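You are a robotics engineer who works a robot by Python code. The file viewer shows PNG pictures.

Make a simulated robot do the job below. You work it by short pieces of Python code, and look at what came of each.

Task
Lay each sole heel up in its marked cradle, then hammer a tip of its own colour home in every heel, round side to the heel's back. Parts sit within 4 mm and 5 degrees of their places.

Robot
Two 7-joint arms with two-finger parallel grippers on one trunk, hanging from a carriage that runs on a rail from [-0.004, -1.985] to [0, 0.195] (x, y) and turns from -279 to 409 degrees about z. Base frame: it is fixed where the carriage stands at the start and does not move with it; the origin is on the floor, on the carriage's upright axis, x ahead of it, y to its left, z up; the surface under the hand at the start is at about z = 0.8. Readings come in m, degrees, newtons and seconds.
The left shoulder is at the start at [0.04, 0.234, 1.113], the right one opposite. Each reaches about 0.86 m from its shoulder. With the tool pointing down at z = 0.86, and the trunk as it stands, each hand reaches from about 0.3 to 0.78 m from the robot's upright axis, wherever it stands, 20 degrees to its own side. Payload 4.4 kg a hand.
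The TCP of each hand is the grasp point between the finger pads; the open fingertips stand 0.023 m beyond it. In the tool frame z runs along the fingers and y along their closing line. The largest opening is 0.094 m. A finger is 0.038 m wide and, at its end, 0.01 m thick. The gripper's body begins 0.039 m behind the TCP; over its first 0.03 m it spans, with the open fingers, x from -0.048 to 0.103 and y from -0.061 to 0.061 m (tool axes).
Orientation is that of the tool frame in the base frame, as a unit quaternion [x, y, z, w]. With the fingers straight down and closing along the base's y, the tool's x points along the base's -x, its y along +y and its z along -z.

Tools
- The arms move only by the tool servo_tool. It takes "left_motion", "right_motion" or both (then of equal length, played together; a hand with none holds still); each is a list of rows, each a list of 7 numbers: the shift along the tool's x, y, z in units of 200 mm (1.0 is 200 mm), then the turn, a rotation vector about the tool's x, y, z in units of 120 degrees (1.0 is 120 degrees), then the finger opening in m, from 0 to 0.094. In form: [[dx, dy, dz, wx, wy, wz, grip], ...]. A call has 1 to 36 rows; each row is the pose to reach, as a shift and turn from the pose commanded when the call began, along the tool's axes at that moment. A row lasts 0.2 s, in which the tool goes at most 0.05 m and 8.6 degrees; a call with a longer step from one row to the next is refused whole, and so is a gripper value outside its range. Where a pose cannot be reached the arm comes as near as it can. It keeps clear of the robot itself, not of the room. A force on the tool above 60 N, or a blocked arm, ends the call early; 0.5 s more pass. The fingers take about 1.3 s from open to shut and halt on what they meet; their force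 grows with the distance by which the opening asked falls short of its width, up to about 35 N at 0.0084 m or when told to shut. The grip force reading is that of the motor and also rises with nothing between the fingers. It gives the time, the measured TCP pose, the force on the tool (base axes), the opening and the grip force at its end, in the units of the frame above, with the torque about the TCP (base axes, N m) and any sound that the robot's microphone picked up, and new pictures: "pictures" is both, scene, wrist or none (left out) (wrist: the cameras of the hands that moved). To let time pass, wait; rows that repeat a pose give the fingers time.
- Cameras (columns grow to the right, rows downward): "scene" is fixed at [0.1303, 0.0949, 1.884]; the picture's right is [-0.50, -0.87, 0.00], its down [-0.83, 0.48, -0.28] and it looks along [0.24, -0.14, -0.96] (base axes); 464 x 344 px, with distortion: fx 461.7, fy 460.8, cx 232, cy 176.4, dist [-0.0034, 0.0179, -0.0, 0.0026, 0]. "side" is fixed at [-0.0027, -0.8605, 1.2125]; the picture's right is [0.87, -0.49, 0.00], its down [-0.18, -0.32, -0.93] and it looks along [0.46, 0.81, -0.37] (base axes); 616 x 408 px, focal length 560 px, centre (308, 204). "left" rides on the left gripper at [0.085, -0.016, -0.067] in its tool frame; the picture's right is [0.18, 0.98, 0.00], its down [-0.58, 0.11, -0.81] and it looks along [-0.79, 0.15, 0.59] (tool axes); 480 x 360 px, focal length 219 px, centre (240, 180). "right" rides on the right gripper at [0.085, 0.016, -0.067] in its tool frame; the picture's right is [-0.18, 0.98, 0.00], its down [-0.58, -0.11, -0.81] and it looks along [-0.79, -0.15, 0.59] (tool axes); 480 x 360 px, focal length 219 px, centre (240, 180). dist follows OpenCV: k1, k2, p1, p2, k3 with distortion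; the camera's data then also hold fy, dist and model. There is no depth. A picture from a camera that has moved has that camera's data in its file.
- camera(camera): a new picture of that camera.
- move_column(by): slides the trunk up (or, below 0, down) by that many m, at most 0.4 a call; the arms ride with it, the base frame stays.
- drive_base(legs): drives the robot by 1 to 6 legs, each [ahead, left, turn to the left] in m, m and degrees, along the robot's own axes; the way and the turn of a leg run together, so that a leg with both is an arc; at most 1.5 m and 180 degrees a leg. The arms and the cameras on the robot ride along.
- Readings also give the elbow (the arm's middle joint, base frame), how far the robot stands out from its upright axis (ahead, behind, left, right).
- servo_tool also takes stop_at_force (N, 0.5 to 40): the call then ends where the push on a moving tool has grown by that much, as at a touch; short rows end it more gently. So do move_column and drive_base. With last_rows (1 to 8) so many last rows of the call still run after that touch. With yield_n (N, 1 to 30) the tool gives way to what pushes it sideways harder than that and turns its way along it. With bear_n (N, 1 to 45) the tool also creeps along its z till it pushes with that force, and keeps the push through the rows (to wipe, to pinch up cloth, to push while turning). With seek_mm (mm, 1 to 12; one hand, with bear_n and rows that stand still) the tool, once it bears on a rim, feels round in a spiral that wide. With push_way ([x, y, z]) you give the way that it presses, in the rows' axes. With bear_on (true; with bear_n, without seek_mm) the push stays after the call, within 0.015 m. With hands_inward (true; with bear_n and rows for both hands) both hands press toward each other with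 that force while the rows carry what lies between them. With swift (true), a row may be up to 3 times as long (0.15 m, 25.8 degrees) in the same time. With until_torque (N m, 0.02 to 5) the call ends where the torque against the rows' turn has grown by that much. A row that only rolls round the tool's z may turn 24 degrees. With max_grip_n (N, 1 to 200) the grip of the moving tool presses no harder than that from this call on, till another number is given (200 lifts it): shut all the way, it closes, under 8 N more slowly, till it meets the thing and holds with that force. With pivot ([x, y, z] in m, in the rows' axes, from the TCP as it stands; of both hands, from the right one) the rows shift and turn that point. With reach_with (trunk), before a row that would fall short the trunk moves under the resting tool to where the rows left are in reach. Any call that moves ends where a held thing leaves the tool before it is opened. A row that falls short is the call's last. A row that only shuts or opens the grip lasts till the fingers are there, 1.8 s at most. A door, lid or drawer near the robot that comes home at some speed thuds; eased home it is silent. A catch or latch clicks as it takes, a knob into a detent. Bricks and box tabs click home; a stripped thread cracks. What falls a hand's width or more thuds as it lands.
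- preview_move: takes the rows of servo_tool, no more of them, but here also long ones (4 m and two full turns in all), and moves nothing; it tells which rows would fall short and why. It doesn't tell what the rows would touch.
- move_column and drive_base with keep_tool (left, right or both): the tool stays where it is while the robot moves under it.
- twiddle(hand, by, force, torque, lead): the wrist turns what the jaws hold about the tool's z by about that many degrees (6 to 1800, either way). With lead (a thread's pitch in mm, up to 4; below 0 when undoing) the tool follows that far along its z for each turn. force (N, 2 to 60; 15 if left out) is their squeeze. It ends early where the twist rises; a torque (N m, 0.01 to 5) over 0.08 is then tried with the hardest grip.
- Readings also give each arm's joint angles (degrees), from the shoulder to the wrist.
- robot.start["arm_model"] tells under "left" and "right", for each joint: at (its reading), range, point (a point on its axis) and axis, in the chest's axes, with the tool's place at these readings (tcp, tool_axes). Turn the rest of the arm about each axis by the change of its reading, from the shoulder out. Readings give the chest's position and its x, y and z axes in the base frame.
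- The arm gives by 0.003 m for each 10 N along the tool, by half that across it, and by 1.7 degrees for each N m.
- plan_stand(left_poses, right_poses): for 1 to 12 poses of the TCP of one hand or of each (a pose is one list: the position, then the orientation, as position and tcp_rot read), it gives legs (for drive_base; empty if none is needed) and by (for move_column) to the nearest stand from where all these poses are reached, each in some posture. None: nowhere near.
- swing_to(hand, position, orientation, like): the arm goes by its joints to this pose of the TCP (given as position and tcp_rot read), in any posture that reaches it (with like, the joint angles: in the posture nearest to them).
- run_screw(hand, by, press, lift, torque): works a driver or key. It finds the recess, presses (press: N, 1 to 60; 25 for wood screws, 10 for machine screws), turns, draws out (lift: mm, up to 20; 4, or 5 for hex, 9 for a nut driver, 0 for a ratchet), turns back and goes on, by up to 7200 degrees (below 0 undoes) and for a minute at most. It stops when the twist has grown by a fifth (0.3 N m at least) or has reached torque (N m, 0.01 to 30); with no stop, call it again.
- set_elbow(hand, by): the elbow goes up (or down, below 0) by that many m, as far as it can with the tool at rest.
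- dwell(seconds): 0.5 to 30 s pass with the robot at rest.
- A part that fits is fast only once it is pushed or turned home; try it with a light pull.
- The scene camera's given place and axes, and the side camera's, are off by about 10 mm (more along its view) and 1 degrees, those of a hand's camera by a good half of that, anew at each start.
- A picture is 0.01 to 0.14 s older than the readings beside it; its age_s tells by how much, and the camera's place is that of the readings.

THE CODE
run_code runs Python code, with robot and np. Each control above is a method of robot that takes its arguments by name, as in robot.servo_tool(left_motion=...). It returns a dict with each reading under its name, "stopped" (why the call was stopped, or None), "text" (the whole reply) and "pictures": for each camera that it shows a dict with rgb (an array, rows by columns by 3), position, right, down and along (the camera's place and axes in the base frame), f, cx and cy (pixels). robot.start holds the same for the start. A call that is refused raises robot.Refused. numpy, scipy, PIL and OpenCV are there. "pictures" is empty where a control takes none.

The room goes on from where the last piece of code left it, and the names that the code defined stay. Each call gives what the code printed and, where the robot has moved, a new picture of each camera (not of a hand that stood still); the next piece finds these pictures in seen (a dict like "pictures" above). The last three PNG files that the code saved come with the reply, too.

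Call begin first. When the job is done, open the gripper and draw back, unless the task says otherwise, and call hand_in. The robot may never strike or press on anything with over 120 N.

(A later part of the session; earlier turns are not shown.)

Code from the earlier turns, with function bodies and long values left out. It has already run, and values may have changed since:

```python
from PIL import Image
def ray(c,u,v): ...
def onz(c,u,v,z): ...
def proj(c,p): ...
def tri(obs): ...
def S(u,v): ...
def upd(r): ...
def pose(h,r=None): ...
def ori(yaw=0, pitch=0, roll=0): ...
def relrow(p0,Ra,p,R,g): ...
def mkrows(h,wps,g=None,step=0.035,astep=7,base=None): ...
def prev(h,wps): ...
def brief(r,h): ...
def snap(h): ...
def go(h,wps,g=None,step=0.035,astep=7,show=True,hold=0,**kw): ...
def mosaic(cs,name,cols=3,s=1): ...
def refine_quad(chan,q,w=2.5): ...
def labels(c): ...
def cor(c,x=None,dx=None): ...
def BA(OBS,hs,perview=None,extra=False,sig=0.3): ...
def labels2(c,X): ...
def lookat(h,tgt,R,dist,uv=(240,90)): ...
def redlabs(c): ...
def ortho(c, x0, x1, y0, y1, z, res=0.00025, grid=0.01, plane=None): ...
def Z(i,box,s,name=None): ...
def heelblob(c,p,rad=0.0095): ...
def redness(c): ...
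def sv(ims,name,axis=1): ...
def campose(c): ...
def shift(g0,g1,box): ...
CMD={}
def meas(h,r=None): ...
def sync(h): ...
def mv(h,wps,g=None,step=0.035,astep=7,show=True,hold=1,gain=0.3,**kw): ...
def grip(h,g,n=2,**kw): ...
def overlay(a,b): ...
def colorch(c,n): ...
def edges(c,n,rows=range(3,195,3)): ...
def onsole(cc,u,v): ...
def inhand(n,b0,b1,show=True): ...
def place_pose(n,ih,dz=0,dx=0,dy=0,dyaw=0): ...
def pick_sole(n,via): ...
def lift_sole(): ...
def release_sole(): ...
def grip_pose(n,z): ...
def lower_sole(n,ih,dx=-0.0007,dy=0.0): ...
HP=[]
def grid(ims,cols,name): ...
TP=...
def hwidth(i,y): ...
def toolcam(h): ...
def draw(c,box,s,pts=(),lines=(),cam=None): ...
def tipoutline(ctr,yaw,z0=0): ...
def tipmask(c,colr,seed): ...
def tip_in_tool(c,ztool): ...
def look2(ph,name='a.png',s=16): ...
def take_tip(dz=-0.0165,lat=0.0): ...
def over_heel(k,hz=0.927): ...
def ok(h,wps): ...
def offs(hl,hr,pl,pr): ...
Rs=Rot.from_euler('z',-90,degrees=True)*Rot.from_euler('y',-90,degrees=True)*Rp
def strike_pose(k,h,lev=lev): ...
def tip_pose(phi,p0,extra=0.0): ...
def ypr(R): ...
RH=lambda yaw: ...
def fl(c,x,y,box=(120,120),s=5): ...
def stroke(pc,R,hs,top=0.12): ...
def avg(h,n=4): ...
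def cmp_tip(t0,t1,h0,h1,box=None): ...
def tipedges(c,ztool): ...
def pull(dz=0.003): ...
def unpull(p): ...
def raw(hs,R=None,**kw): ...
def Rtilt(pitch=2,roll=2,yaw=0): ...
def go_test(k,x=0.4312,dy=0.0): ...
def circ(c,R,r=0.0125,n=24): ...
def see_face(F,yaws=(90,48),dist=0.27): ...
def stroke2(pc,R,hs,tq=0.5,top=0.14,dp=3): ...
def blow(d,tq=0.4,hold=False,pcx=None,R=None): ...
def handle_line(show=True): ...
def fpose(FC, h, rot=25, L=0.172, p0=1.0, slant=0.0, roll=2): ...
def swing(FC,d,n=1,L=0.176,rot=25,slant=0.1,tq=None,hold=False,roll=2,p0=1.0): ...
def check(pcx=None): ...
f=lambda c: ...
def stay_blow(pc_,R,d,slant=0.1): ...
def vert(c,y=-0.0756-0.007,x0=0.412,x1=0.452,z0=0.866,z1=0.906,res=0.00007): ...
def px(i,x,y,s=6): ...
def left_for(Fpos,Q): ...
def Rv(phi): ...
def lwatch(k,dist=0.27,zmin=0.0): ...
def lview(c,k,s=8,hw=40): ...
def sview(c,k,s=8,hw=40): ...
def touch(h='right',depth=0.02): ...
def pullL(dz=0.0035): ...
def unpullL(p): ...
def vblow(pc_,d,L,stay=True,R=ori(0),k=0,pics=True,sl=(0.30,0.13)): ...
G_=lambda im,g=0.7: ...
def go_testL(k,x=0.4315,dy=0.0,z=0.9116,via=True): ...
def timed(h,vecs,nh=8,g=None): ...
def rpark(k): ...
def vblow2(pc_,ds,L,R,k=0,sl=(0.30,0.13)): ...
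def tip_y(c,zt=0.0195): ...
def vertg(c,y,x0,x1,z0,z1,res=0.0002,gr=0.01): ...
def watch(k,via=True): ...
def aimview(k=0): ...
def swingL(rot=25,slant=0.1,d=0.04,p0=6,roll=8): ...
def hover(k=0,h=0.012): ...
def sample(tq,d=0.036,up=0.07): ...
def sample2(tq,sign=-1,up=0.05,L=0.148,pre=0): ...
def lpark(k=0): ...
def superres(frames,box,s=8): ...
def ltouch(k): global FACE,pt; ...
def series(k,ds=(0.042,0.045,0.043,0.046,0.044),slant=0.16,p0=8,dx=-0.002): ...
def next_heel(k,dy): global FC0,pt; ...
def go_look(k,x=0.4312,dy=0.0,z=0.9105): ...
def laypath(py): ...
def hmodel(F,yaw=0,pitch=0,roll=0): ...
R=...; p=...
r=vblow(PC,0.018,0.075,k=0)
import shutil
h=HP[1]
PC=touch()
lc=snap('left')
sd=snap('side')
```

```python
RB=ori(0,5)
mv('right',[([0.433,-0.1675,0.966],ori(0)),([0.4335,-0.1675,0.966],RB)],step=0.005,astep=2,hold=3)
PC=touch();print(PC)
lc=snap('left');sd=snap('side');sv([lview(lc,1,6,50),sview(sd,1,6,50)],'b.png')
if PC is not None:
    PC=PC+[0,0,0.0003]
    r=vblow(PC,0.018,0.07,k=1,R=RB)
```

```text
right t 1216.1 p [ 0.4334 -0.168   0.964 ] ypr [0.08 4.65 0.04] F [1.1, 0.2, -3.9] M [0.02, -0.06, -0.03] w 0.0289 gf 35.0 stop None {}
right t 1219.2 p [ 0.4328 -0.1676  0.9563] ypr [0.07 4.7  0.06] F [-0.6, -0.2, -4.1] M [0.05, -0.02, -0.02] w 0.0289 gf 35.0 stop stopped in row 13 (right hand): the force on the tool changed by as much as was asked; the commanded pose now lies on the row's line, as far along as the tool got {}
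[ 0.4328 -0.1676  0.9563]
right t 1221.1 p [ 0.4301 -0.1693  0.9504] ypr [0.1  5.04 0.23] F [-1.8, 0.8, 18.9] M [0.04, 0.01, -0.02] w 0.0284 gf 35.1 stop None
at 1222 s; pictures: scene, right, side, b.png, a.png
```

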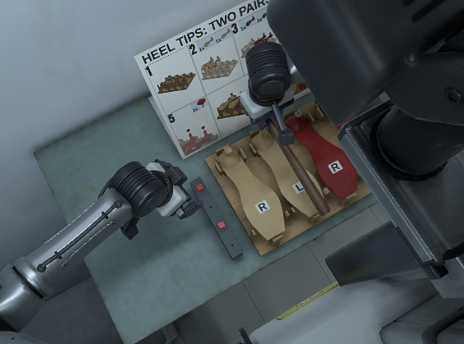

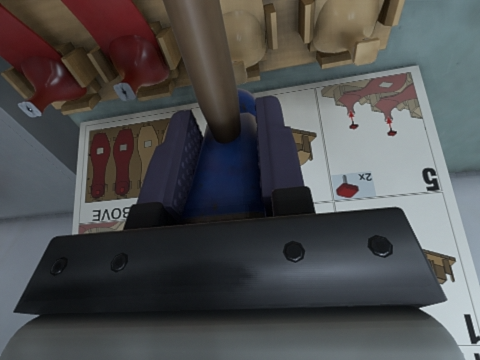

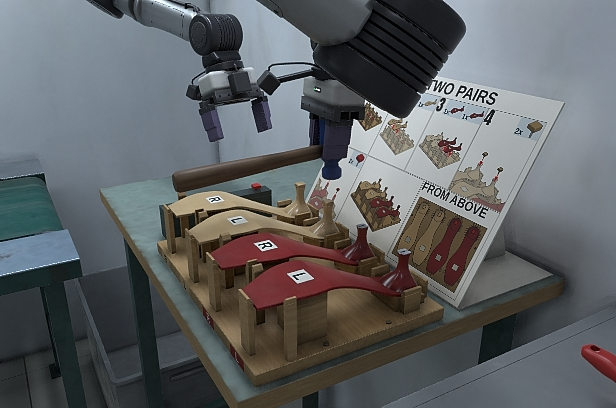

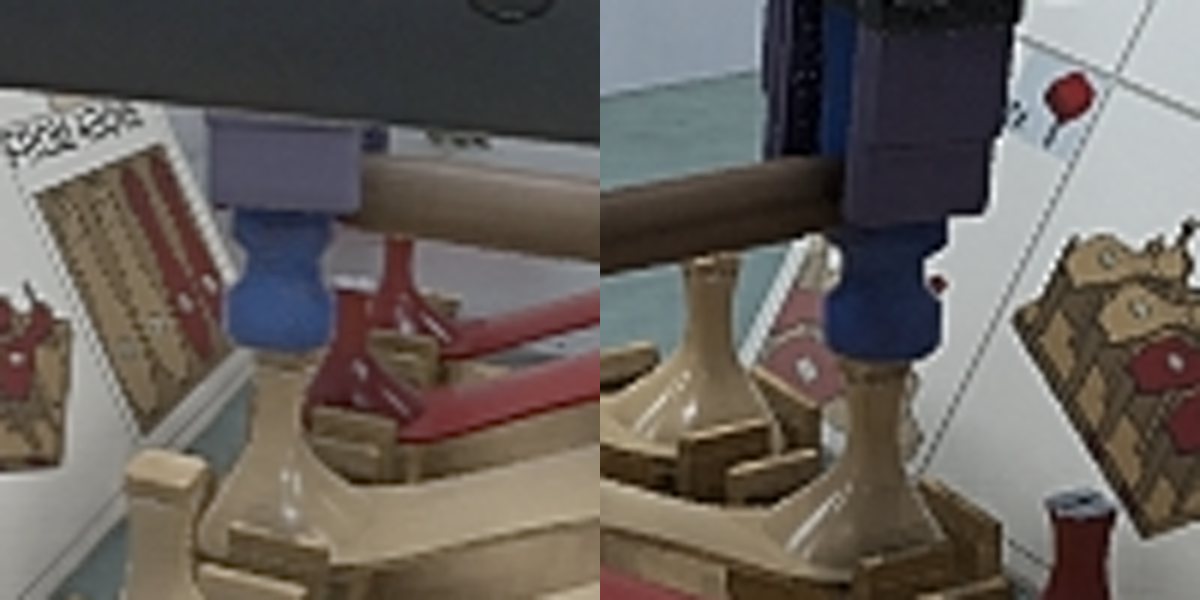

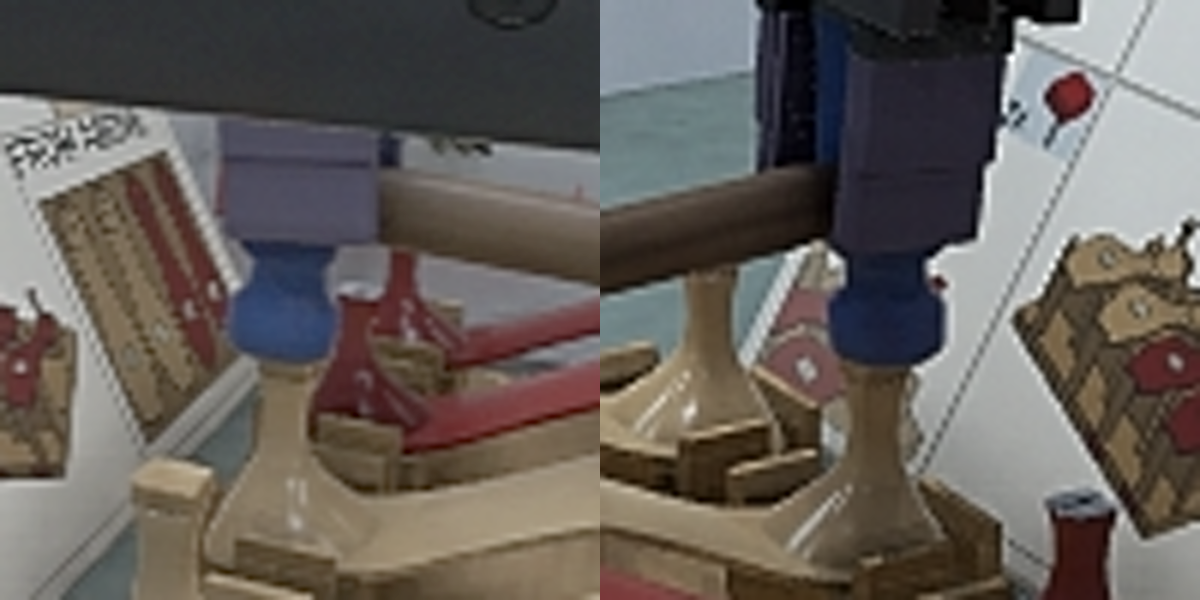

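```python
print(TP)
rpark(1)
t=TP[3]
w=[([0.39,0.10,1.03],ori(-40,-8)),([0.39,0.08,1.03],ori(30)),([t[0],t[1],1.0],ori(90)),([t[0],t[1],0.91],ori(90))]
if ok('left',w):
    mv('left',w[:3],g=0.026,step=0.03,astep=7,hold=1)
    mv('left',w[3:],step=0.015,hold=6)
    r=mv('left',[([t[0],t[1],0.897],ori(90))],step=0.002,stop_at_force=3,hold=3,gain=0)
    c=avg('left',2);print(tip_in_tool(c,0.033));Image.fromarray(np.hstack([G_(Z(c,(190,60,300,170),5))[:520,:520],tipedges(c,0.033)])).save('a.png')
```

```text
[array([0.2447, 0.021 , 0.864 ]), array([0.2952, 0.021 , 0.864 ]), array([0.3457, 0.021 , 0.864 ]), array([0.3962, 0.021 , 0.864 ])]
right t 1225.1 p [ 0.4198 -0.3582  1.0607] ypr [ 0.1   5.31 -0.18] F [-0.3, -0.5, -4.8] M [0.0, -0.06, -0.01] w 0.0284 gf 34.9 stop None {}
left t 1231.0 p [0.3963 0.0206 1.0004] ypr [90.01  0.11  0.21] F [0.0, 1.0, 0.7] M [0.02, -0.05, 0.02] w 0.0262 gf 0.0 stop None {}
left t 1233.6 p [0.3962 0.0203 0.9096] ypr [89.87  0.15  0.14] F [0.1, 0.2, -0.6] M [0.01, -0.01, -0.03] w 0.0262 gf 0.1 stop None {}
left t 1235.8 p [0.3949 0.0218 0.8975] ypr [89.91  0.1   0.09] F [-0.9, 0.1, -0.7] M [0.02, 0.01, 0.02] w 0.0262 gf 0.0 stop None {}
{'xfar': np.float64(-0.005905119192970931), 'y': np.float64(0.00048629753953276364), 'w': np.float64(0.015278400241466535), 'ang': np.float64(-2.390097631579303)}
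at 1236 s; pictures: scene, right, left, side, a.png
```

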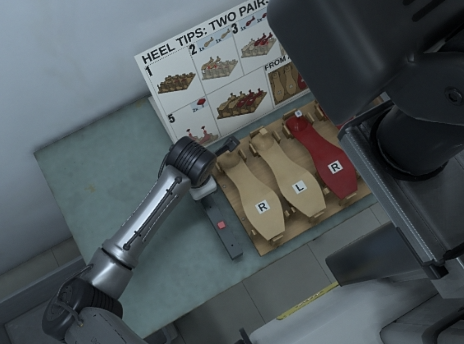

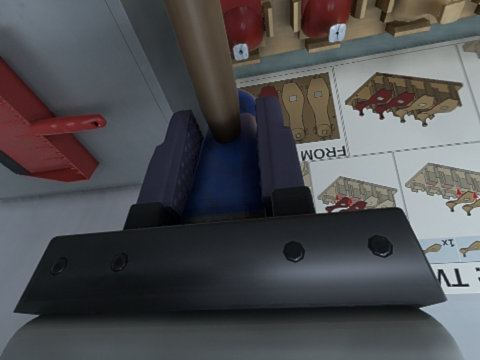

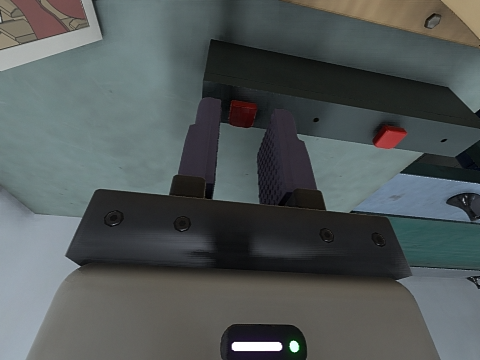

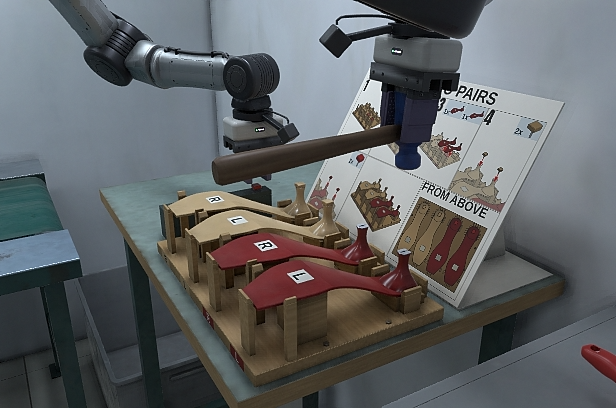

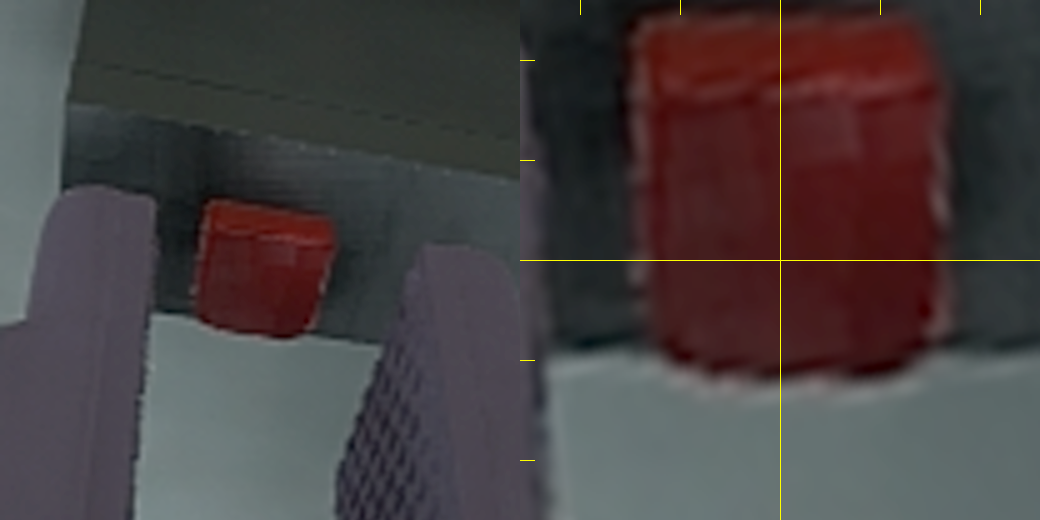

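```python
b=take_tip()
```

```text
left t 1238.2 p [0.3959 0.0204 0.8795] ypr [89.94 -0.21 -0.05] F [-0.4, 0.2, -1.0] M [0.01, -0.01, 0.02] w 0.0262 gf 0.0 stop None {}
{'xfar': np.float64(-0.006730376841250274), 'y': np.float64(0.0011494526108736954), 'w': np.float64(0.015049418480424927), 'ang': np.float64(-0.8032615608929017)}
left t 1240.0 p [0.3952 0.02   0.8806] ypr [89.84 -0.08 -0.41] F [-0.6, -0.5, -0.4] M [0.01, 0.01, 0.01] w 0.0145 gf 13.6 stop None
left t 1243.2 p [0.3958 0.0209 0.9012] ypr [89.79 -0.11 -0.4 ] F [0.4, 0.1, -0.3] M [-0.01, -0.04, 0.02] w 0.0145 gf 13.7 stop None {}
left t 1244.2 p [0.3958 0.0212 0.9464] ypr [90.39 -0.21 -0.07] F [-0.1, -0.8, -0.1] M [-0.01, -0.02, 0.0] w 0.0145 gf 13.7 stop None {}
at 1244 s; pictures: scene, left, side, a.png
```

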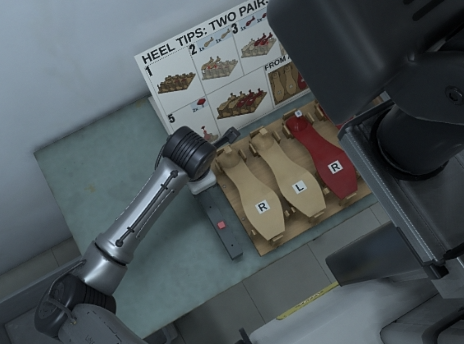

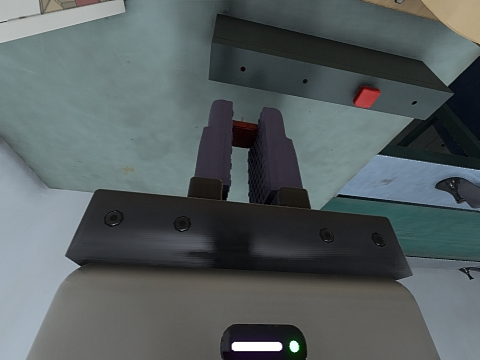

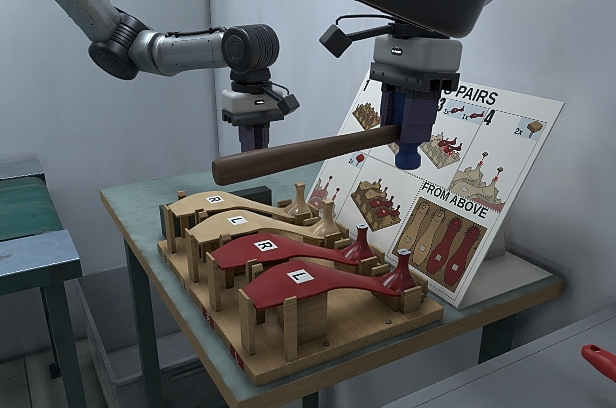

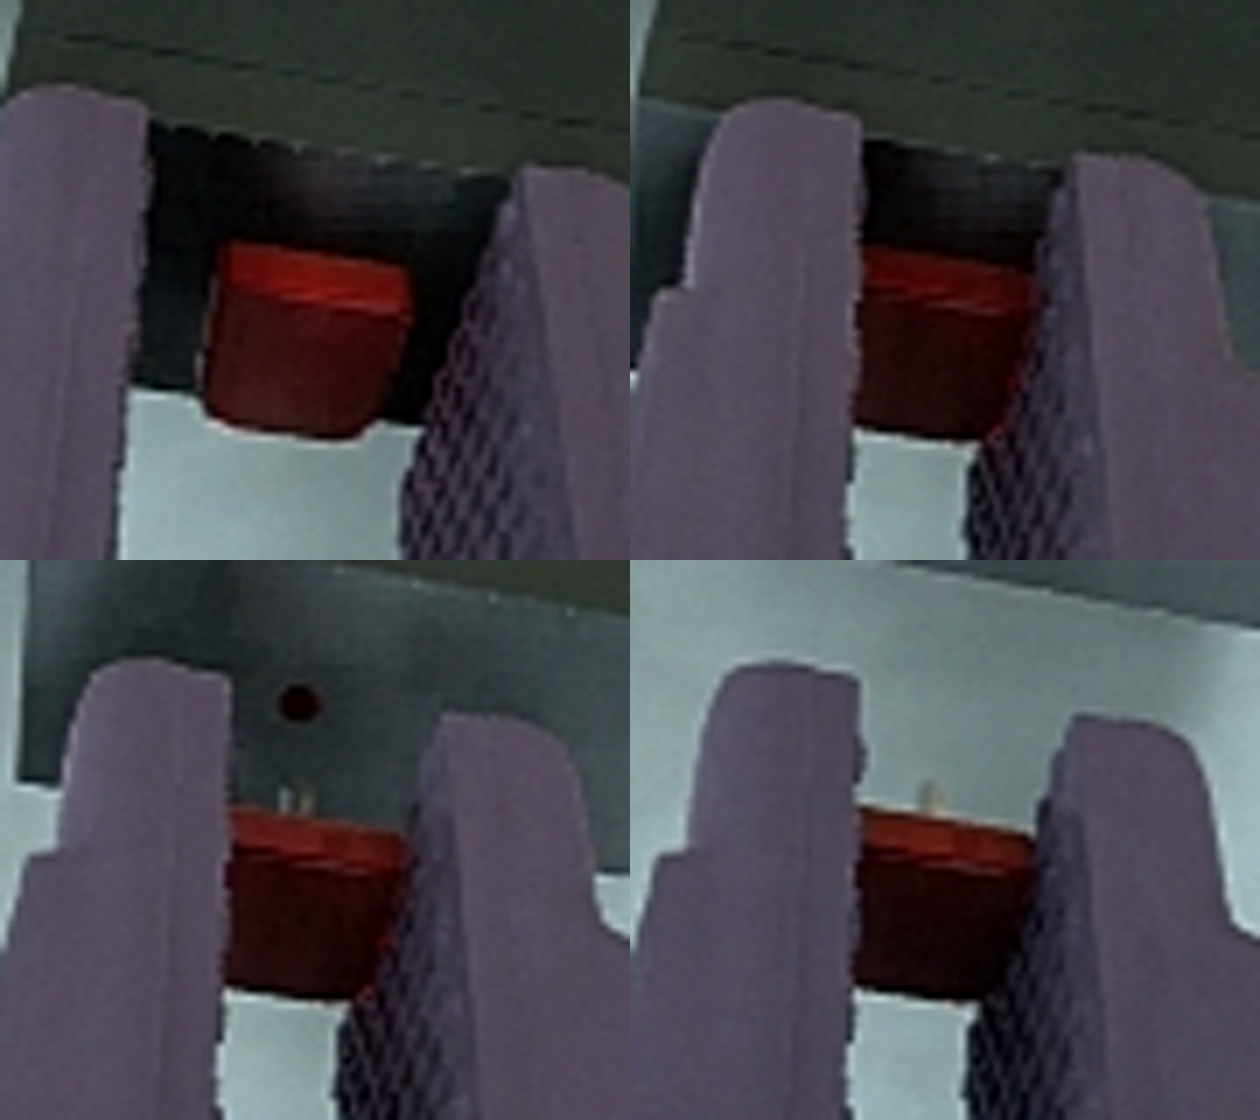

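```python
p,R=CMD['left']
w=[([p[0],p[1],1.0],ori(90)),([0.41,0.0,1.01],ori(0))]
if ok('left',w): mv('left',w,step=0.025,hold=1)
mv('right',[([0.45,-0.36,1.12],ori(0,8))],step=0.02,hold=1)
r=upd(robot.drive_base(legs=[[0,-0.215,0]]));print(r['robot x, y, heading'],r['stopped']);sync('left');sync('right')
def over_heel2(k,hz=0.9275):
    h=HP[k];p,R=CMD['left']
    w=[([p[0],p[1],max(0.975,p[2])],None),([h[0],h[1]-0.0003,0.975],ori(0)),([h[0],h[1]-0.0003,hz+0.01],ori(0))]
    if not(ok('left',w)): return
    mv('left',w,step=0.025,hold=3)
    mv('left',[([h[0],h[1]-0.0003,hz],ori(0))],step=0.002,stop_at_force=3,hold=3,gain=0)
def look3(ph,name='a.png',s=16):
    a=avg('left',3);b=avg('side',5);ims=[];boxes=[]
    for c in(a,b):
        u,v=np.round(proj(cor(c),ph)).astype(int);box=np.array([u-20,v-20,u+20,v+24]);boxes.append(box)
        im=Z(c,box,s).astype(float);im=(255*(im/255)**0.7).clip(0,255).astype(np.uint8)
        ims.append(im)
    sv(ims,name);W=40*s
    def pk(x,y):
        k=int(x>=W);return (cor((a,b)[k]),boxes[k][0]+(x-k*W+0.5)/s-0.5,boxes[k][1]+(y+0.5)/s-0.5)
    return pk
over_heel2(2);pk=look3(HP[2])
```

```text
left t 1247.8 p [0.4086 0.0015 1.009 ] ypr [-0.05 -0.19  0.07] F [-0.2, 0.8, -0.2] M [0.0, 0.01, -0.04] w 0.0145 gf 13.3 stop None {}
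right t 1249.1 p [ 0.4499 -0.36    1.1192] ypr [0.09 7.79 0.  ] F [0.7, -0.1, -5.4] M [-0.02, -0.07, 0.0] w 0.0284 gf 35.7 stop None {}
[-0.0049, -0.2731, -0.1] None
left t 1253.2 p [ 0.4326 -0.2625  0.9365] ypr [-0.02 -0.21  0.04] F [0.0, 0.3, -0.1] M [-0.01, -0.02, 0.0] w 0.0145 gf 13.3 stop None {}
left t 1255.0 p [ 0.4316 -0.2629  0.9271] ypr [-0.08 -0.14  0.08] F [0.8, -0.3, 0.2] M [0.02, 0.01, -0.02] w 0.0145 gf 14.3 stop None {}
at 1255 s; pictures: scene, right, left, side, a.png
```

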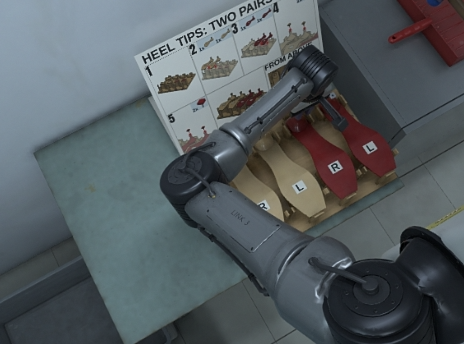

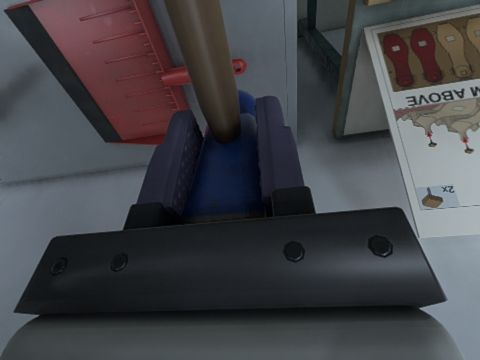

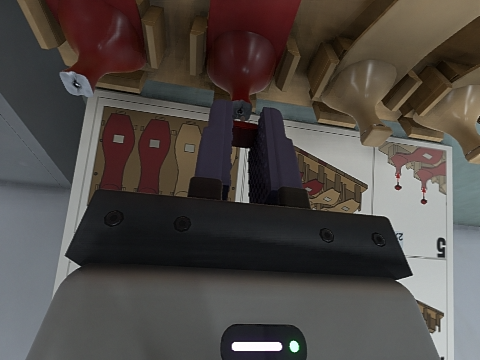

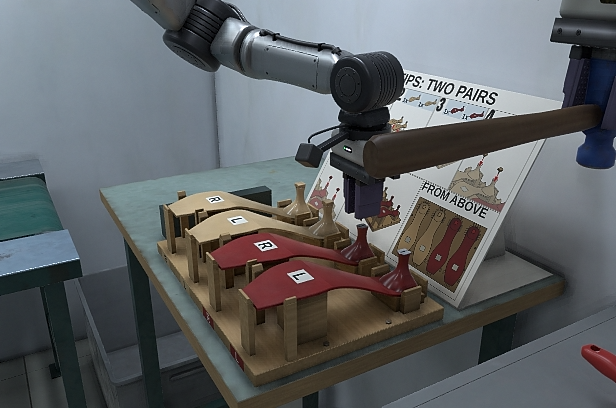

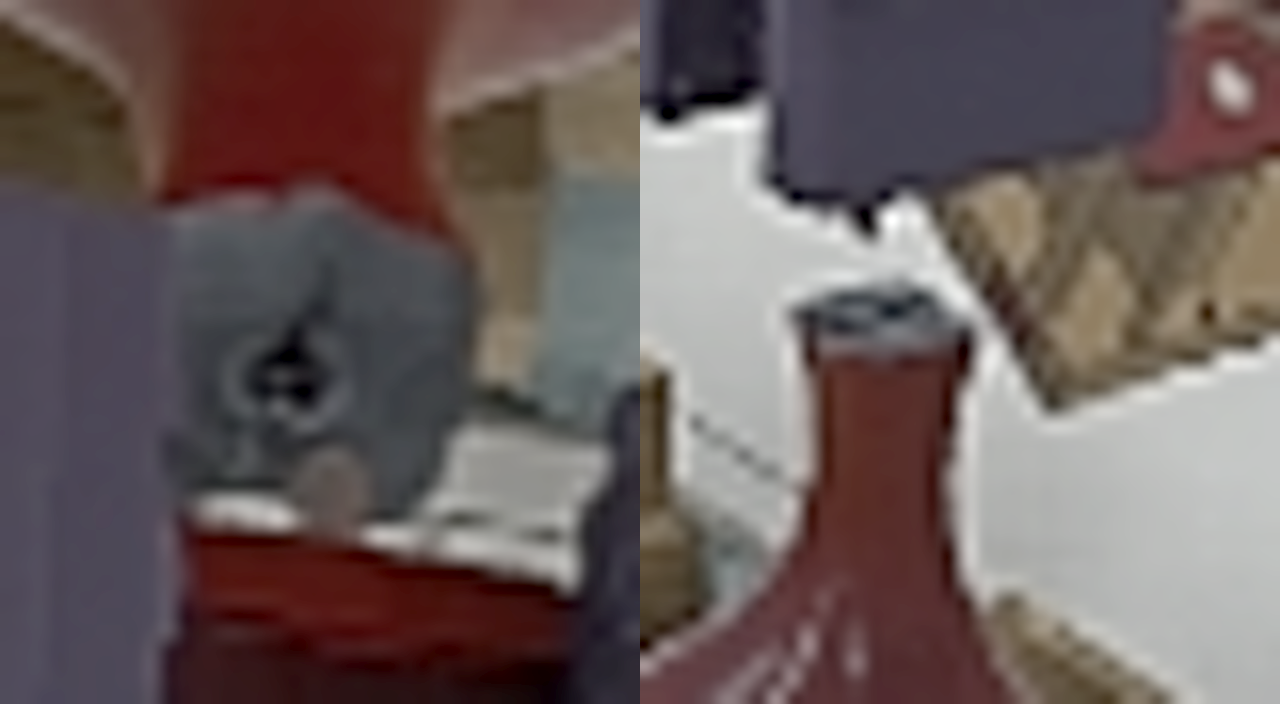

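```python
ph,d=offs((285,380),(872,309),(331,468),(868,234))
lp,lR=meas('left');print(lp, lR.inv().apply(ph-d-lp))
```

```text
[ 0.4245 -0.2631  0.8903] [4.21, 4.21] [ 0.4239 -0.2618  0.8968] [3.49, 3.49] [ 0.6055 -1.2597 -6.536 ]
[ 0.4316 -0.2629  0.9271] [0.0078 0.001  0.0303]
at 1255 s; pictures: none, as the robot has not moved
```

```python
p,R=CMD['left']
r=mv('left',[(p+[0.0005,-0.0012,0],R),(p+[0.0005,-0.0012,-0.0045],R)],step=0.0007,stop_at_force=2.5,hold=3,gain=0)
pk=look3(HP[2])
```

```text
left t 1257.6 p [ 0.4319 -0.2631  0.923 ] ypr [ 0.03 -0.18  0.07] F [-1.4, 0.1, 0.5] M [0.03, 0.0, -0.01] w 0.0145 gf 13.5 stop None {}
at 1258 s; pictures: scene, left, side, a.png
```

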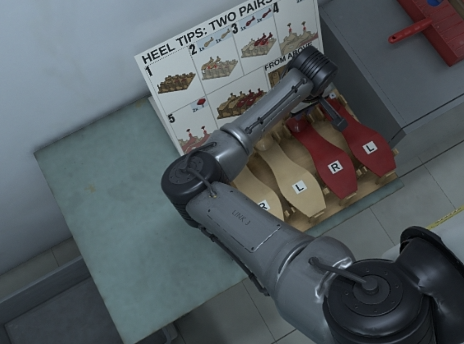

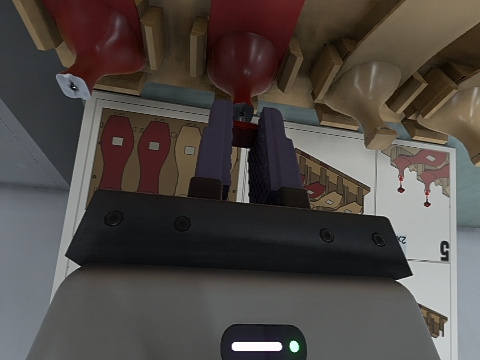

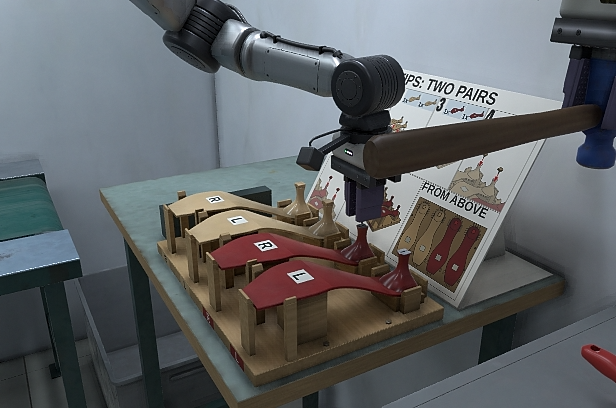

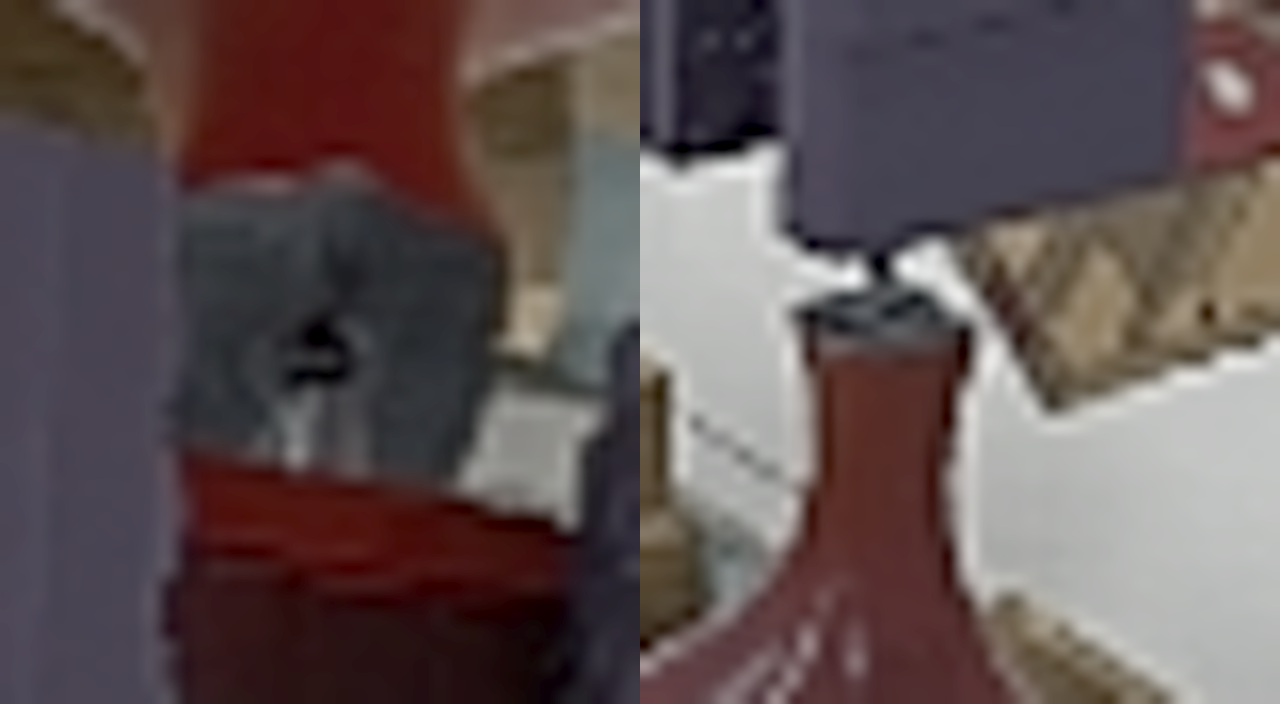

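```python
p,R=CMD['left']
r=mv('left',[(p+[0,-0.0003,0],R),(p+[0,-0.0003,-0.006],R)],step=0.0005,stop_at_force=3,hold=3,gain=0)
pk=look3(HP[2],'b.png')
if not r['stopped']:
    p,R=CMD['left']
    r=mv('left',[([p[0],p[1],0.9065],R)],step=0.0005,stop_at_force=3,hold=3,gain=0)
    pk=look3(HP[2])
```

```text
left t 1259.9 p [ 0.4318 -0.2641  0.9191] ypr [-0.09 -0.22  0.02] F [0.0, -0.4, 1.6] M [0.0, 0.02, 0.02] w 0.0145 gf 13.5 stop stopped in row 9 (left hand): the force on the tool changed by as much as was asked; the commanded pose now lies on the row's line, as far along as the tool got {}
at 1260 s; pictures: scene, left, side, b.png
```

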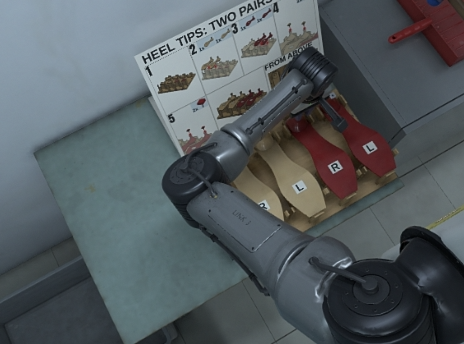

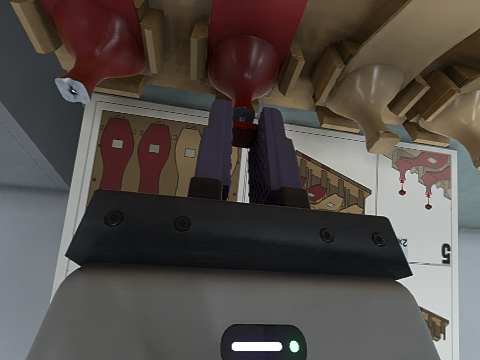

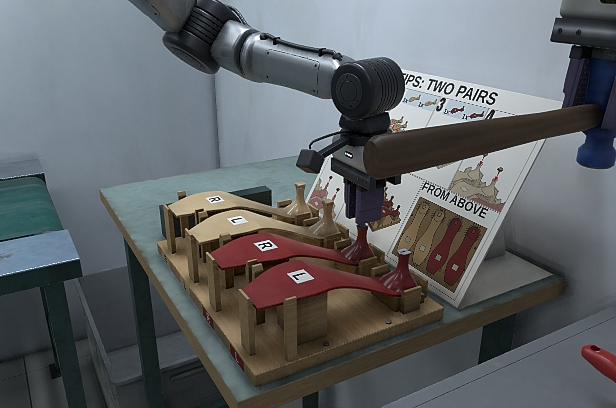

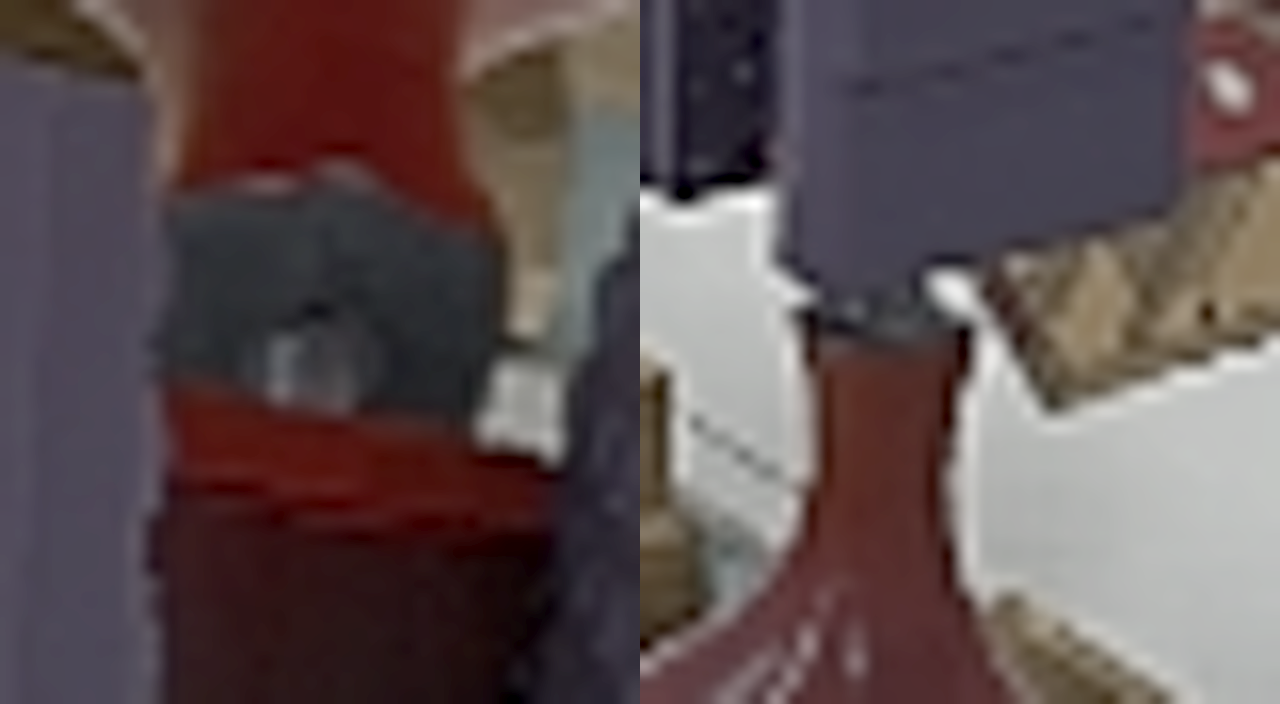

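```python
def dw(h='left',s=1.0):
    r=upd(robot.dwell(seconds=s));print(np.round(meas(h)[0],4),r[h+'_ft_force'],r[h+'_moment']);return r
dw()
p,R=CMD['left']
for dz in (0.0008,0.0016):
    mv('left',[(p+[0,0,-dz],R)],step=0.0005,hold=1,gain=0,show=False);dw()
pk=look3(HP[2],'b.png')
```

```text
[ 0.4318 -0.2624  0.9197] [-0.3, -1.1, 0.1] [-0.02, 0.0, 0.0]
[ 0.4318 -0.2624  0.9197] [0.1, -0.9, 0.6] [-0.01, -0.03, -0.01]
[ 0.4308 -0.2639  0.9187] [0.8, -0.1, -0.4] [-0.03, 0.01, -0.01]
at 1264 s; pictures: scene, side, b.png
```

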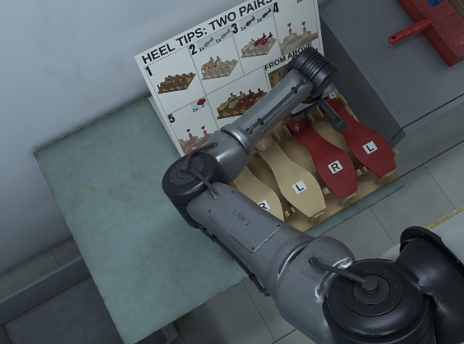

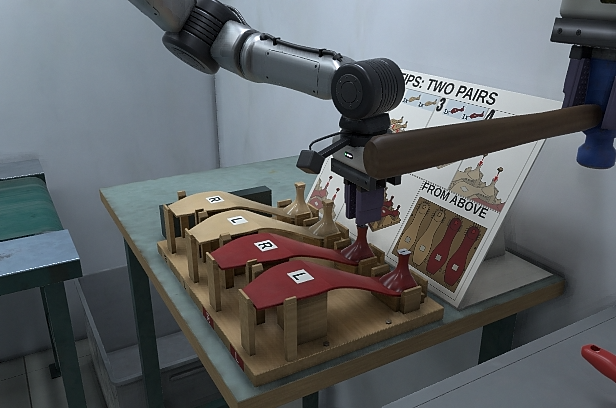

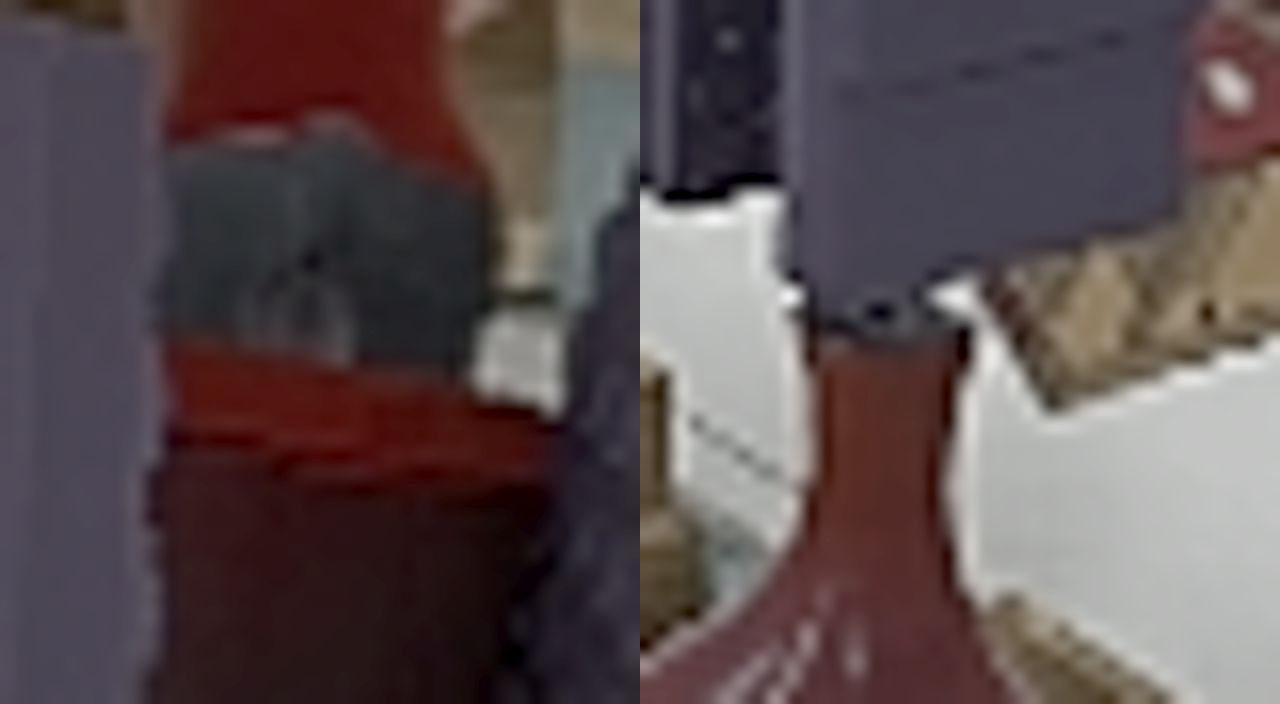

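```python
p,R=CMD['left']
r=mv('left',[([p[0],p[1],0.9135],R)],step=0.0005,stop_at_force=3,hold=2,gain=0);dw()
pk=look3(HP[2],'b.png')
if not r['stopped']:
    r=mv('left',[([p[0],p[1],0.905],R)],step=0.0005,stop_at_force=3,hold=2,gain=0);dw()
    pk=look3(HP[2])
```

```text
left t 1266.8 p [ 0.4325 -0.2631  0.9136] ypr [ 0.   -0.27  0.1 ] F [1.8, 1.0, 1.5] M [0.0, -0.04, 0.03] w 0.0145 gf 13.3 stop None {}
[ 0.4324 -0.2632  0.9136] [2.5, 1.0, 1.0] [0.03, -0.06, 0.0]
left t 1271.5 p [ 0.4328 -0.2639  0.9081] ypr [ 0.03 -0.15  0.03] F [1.1, -1.1, 0.8] M [0.02, -0.01, 0.02] w 0.0145 gf 13.6 stop stopped in row 16 (left hand): the force on the tool changed by as much as was asked; the commanded pose now lies on the row's line, as far along as the tool got {}
[ 0.4328 -0.2638  0.9081] [0.1, -0.7, 0.5] [0.02, -0.03, 0.0]
at 1272 s; pictures: scene, left, side, b.png, a.png
```

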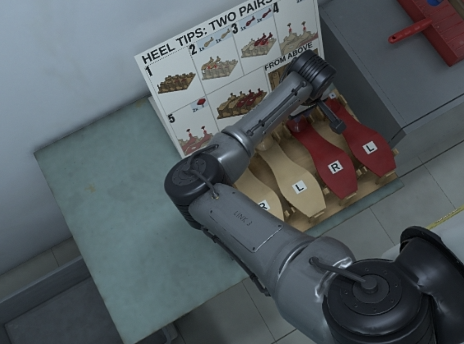

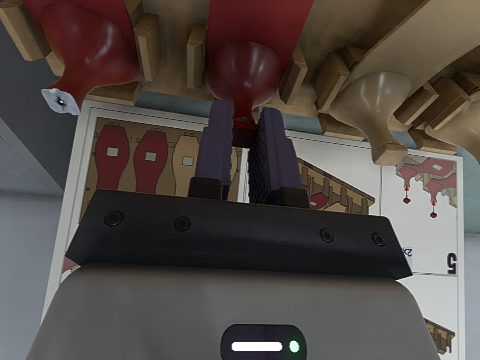

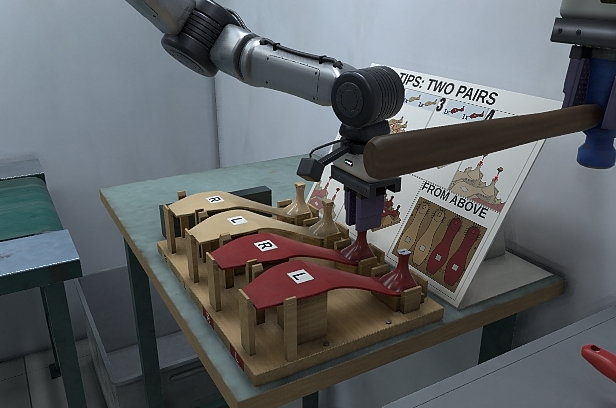

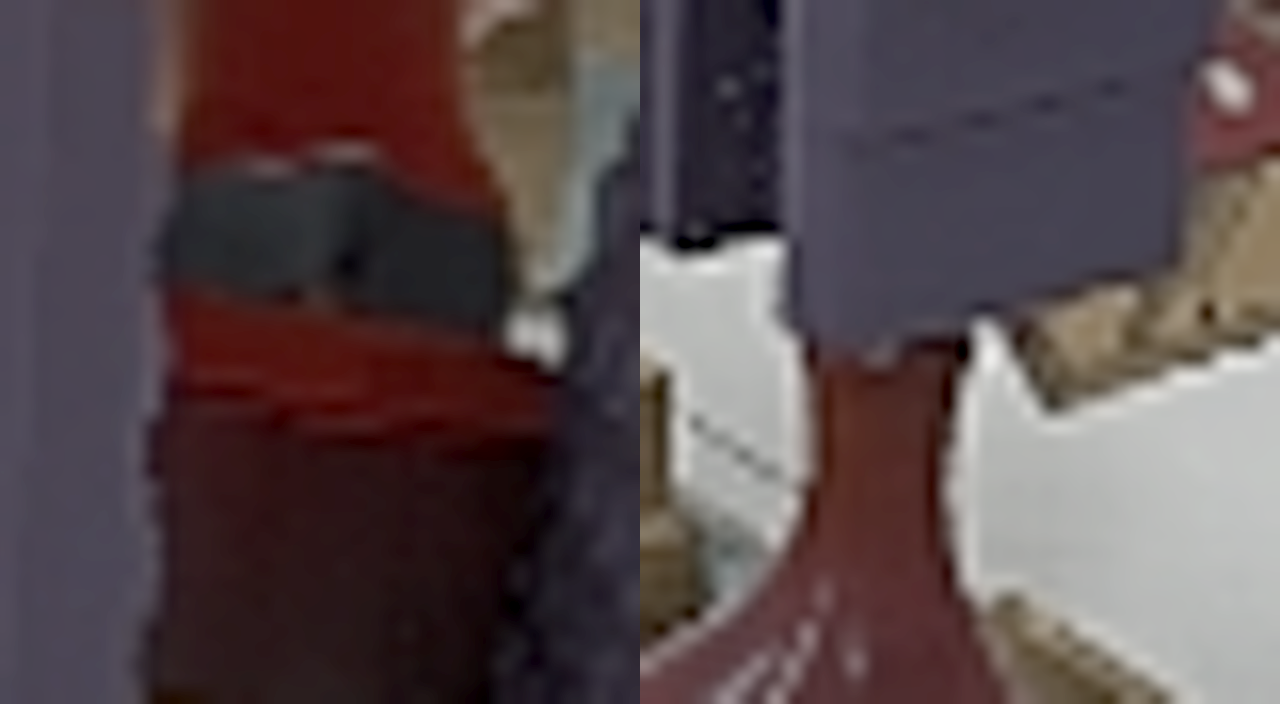

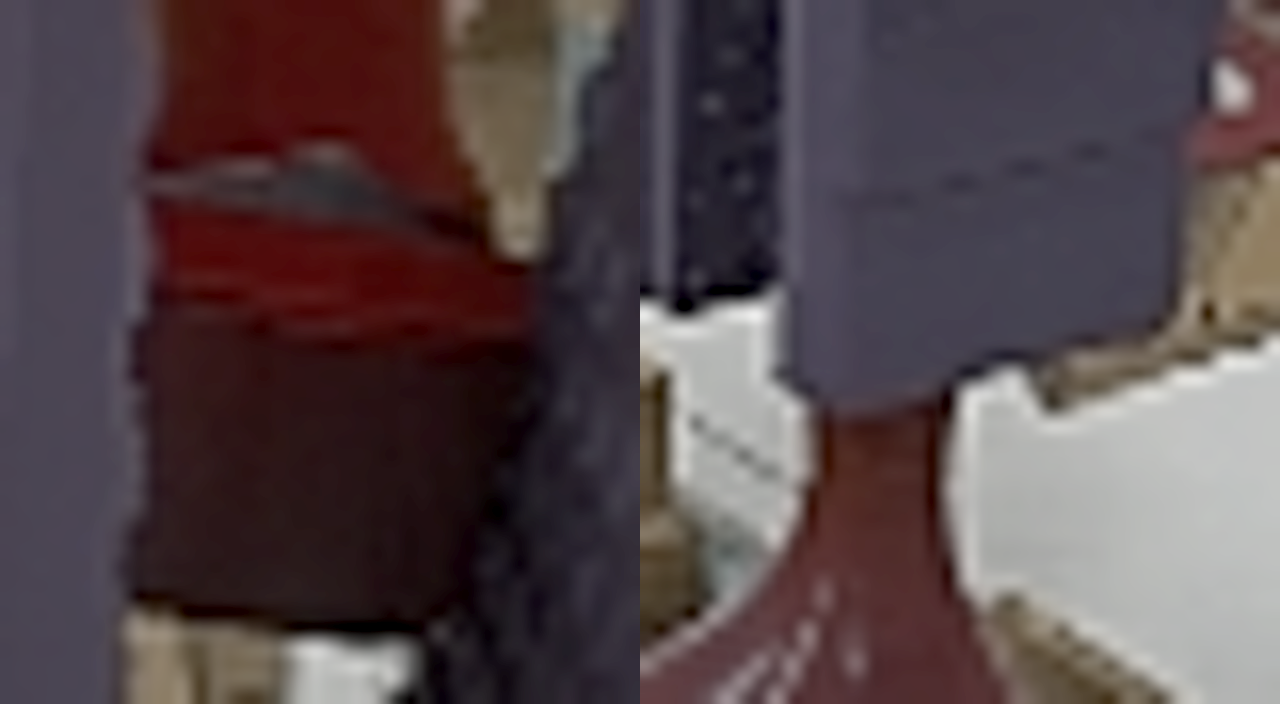

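```python
c0=avg('left',3)
grip('left',0.026,n=5)
c1=avg('left',3)
sv([G_(Z(c,(222,100,266,155),14),0.6) for c in (c0,c1)],'a.png')
```

```text
left t 1273.8 p [ 0.4306 -0.2642  0.9083] ypr [-0.11 -0.23  0.11] F [1.1, -0.4, -0.3] M [0.0, -0.02, 0.02] w 0.0261 gf 0.1 stop None
at 1274 s; pictures: scene, left, side, a.png
```

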